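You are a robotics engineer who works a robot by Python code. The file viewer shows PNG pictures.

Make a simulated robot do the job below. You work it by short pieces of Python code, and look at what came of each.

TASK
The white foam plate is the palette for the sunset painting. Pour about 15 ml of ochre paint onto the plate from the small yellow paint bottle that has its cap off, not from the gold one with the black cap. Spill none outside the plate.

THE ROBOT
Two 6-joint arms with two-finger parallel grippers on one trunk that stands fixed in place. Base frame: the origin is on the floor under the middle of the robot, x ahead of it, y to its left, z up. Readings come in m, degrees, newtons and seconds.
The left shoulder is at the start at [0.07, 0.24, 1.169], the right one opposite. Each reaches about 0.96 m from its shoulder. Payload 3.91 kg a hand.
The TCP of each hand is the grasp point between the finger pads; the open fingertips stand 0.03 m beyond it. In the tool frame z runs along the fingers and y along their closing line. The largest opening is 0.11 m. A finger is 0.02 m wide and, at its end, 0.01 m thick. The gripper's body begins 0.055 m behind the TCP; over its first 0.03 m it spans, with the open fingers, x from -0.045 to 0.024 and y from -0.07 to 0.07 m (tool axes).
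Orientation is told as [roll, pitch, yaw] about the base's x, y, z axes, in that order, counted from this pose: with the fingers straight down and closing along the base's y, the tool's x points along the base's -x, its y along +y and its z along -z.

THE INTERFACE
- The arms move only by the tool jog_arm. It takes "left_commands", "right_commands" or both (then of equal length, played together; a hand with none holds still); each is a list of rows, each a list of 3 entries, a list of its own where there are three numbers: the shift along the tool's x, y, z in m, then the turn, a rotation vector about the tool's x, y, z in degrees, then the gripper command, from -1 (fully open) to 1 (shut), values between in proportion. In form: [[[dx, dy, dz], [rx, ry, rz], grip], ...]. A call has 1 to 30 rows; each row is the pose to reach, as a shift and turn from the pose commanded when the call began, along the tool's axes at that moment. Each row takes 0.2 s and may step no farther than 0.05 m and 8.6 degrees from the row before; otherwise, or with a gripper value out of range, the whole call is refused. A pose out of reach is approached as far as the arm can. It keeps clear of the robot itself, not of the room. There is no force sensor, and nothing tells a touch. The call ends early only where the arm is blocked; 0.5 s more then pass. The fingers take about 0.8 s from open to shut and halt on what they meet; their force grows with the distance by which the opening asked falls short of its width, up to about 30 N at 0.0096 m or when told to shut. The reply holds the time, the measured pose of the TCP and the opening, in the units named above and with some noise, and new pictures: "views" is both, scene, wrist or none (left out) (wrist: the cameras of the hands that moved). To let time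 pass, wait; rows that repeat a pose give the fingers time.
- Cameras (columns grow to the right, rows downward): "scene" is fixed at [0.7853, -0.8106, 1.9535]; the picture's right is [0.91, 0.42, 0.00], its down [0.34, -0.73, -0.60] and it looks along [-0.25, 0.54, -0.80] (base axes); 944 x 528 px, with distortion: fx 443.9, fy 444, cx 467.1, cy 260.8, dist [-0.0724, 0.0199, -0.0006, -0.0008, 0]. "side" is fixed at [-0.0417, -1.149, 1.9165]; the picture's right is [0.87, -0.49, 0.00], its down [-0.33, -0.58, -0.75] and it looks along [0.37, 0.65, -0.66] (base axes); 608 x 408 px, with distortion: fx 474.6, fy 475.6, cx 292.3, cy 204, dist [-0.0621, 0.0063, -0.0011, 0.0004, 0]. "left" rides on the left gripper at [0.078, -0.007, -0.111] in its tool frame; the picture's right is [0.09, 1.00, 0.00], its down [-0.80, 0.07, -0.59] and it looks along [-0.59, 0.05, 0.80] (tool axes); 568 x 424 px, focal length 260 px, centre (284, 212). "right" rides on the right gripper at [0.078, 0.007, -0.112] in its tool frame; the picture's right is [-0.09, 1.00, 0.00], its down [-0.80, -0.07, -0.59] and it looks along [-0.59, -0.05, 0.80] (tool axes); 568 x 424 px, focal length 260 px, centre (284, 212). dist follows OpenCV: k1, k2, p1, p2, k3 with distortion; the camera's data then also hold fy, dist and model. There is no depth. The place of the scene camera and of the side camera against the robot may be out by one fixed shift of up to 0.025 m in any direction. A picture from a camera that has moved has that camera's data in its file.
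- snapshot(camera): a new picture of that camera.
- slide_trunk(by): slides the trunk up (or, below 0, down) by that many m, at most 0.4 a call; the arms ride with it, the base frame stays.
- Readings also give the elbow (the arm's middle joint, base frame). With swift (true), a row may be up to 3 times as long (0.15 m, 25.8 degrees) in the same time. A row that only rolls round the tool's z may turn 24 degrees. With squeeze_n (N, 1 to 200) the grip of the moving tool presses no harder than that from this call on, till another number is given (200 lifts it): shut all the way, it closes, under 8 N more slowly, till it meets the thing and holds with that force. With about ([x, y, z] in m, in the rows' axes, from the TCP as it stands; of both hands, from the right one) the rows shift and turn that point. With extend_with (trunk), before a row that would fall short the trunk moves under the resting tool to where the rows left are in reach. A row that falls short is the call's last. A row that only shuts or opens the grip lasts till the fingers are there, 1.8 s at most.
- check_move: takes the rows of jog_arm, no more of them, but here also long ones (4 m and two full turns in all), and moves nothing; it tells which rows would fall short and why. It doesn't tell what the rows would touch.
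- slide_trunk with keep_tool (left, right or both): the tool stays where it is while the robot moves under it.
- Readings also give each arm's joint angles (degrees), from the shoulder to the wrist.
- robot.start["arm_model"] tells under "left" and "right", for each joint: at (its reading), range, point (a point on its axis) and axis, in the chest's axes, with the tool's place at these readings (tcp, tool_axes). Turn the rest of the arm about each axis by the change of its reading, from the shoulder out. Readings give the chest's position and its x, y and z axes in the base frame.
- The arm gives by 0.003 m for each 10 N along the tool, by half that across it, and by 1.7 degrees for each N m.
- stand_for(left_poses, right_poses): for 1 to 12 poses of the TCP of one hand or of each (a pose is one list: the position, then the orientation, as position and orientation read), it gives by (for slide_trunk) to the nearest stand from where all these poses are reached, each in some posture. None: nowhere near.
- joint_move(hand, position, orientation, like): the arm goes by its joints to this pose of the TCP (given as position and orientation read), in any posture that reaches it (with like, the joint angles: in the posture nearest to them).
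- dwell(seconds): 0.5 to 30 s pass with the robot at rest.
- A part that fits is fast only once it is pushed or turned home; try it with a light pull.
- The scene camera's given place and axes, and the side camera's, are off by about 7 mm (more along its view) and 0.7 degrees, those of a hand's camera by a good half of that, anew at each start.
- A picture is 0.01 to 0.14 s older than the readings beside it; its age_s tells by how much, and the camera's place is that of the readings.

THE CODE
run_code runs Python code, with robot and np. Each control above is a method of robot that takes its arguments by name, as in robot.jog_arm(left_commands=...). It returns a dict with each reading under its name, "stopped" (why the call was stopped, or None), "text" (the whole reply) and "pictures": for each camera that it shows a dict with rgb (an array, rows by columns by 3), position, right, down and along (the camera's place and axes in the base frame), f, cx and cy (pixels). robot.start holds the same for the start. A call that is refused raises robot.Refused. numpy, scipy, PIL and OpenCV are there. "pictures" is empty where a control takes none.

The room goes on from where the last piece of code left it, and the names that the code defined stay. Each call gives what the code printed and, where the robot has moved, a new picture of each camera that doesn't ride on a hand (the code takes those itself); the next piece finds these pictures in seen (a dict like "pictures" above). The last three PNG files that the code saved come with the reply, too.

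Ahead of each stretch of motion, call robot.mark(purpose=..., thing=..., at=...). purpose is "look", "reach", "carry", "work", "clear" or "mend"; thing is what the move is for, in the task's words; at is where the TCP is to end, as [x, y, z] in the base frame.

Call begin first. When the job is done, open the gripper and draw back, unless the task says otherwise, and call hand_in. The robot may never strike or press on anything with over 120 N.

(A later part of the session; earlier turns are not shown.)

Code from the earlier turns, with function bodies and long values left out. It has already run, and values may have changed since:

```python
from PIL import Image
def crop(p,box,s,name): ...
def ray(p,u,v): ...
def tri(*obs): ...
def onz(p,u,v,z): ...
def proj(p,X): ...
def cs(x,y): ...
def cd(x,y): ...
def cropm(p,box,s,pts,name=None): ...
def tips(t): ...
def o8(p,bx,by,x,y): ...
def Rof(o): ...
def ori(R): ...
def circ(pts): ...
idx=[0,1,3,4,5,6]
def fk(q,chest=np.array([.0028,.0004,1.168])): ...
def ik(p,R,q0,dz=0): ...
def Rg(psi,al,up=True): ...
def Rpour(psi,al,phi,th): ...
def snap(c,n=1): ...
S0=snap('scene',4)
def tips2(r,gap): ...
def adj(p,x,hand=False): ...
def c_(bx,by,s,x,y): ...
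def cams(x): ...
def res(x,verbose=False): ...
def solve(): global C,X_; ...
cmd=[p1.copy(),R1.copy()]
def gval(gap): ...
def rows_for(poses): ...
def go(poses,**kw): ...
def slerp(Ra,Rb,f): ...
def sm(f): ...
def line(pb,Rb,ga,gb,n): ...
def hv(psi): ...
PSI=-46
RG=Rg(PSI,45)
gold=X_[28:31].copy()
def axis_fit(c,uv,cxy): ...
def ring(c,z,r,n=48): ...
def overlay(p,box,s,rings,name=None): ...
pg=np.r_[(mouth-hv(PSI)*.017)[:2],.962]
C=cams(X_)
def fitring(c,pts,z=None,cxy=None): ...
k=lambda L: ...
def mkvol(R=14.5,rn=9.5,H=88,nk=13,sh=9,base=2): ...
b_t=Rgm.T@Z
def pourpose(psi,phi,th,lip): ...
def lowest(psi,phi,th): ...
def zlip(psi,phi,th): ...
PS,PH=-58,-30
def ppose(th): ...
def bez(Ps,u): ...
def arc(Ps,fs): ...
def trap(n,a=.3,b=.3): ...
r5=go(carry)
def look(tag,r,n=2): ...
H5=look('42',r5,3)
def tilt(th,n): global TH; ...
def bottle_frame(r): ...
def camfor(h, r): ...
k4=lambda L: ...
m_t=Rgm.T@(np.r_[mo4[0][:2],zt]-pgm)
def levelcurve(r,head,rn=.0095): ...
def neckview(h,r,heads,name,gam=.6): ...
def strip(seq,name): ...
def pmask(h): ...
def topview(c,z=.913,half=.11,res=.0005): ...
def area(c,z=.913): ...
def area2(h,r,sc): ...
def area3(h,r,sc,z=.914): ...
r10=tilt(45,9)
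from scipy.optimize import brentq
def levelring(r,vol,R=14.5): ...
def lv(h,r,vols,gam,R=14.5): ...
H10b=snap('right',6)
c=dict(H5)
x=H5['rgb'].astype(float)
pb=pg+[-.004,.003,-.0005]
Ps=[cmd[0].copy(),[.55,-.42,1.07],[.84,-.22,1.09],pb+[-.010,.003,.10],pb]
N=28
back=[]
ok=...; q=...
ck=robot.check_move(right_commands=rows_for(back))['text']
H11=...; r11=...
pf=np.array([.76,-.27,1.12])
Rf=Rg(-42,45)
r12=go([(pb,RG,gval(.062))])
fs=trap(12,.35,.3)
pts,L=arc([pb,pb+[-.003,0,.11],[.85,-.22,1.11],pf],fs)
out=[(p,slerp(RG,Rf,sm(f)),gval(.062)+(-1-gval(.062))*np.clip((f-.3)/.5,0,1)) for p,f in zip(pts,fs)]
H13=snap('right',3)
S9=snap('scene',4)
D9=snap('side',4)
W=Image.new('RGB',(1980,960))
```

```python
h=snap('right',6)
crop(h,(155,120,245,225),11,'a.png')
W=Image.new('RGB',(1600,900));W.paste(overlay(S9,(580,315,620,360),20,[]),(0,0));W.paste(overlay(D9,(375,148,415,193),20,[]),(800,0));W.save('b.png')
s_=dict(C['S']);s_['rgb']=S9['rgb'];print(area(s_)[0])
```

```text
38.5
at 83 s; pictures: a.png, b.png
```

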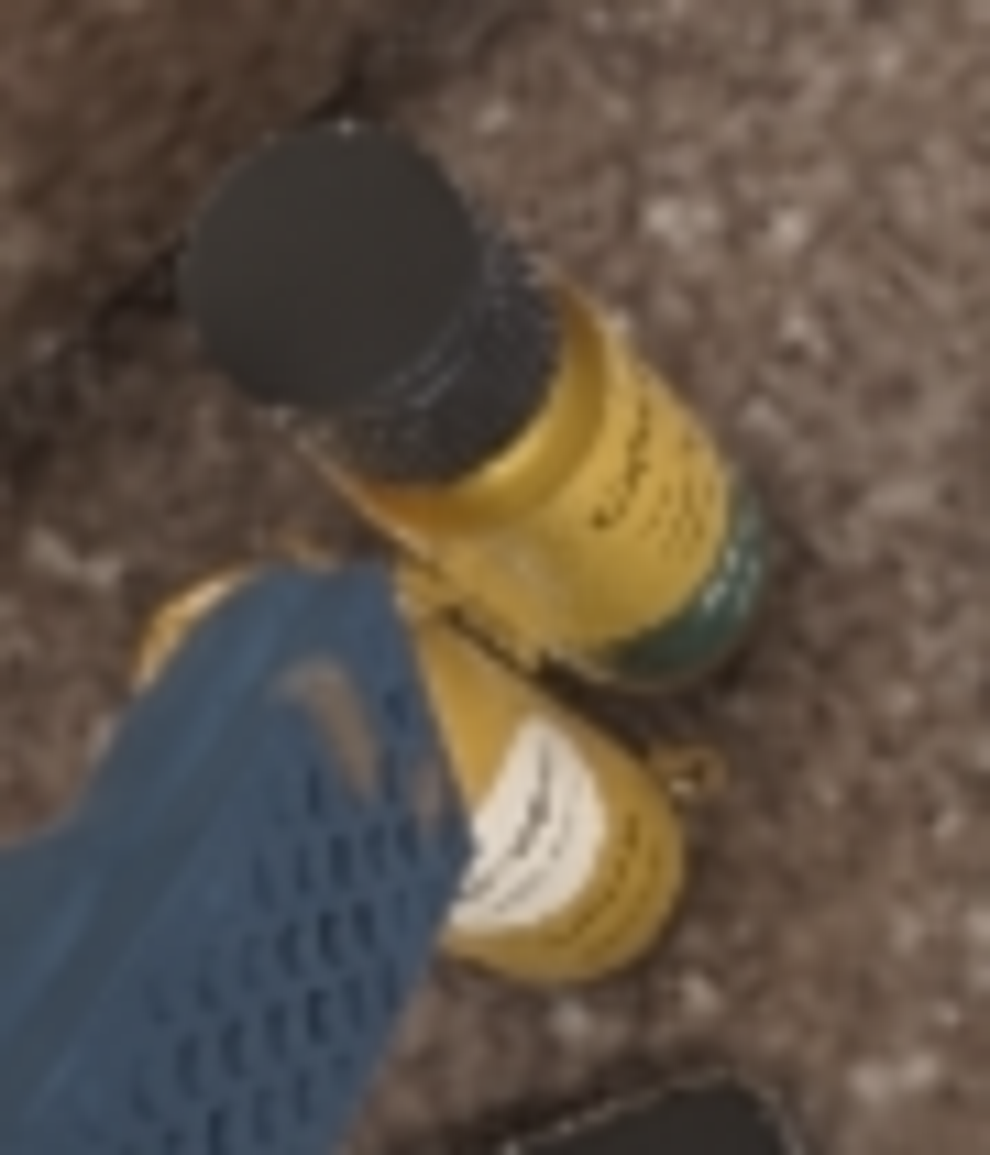

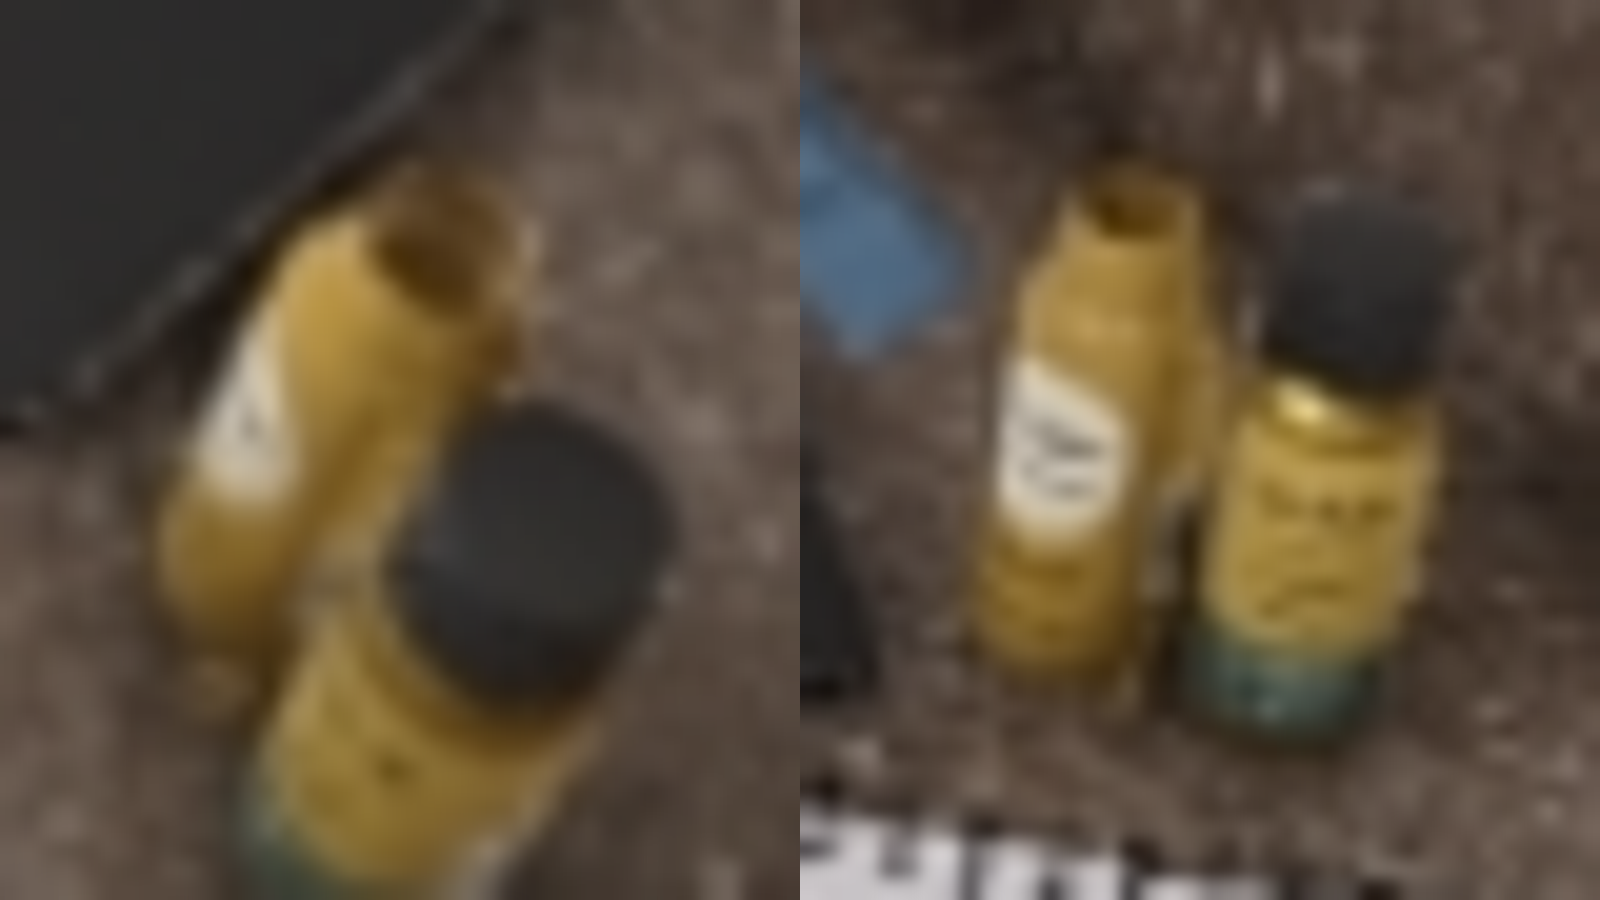

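Request:
hand_in()

```text
Handed in.
```

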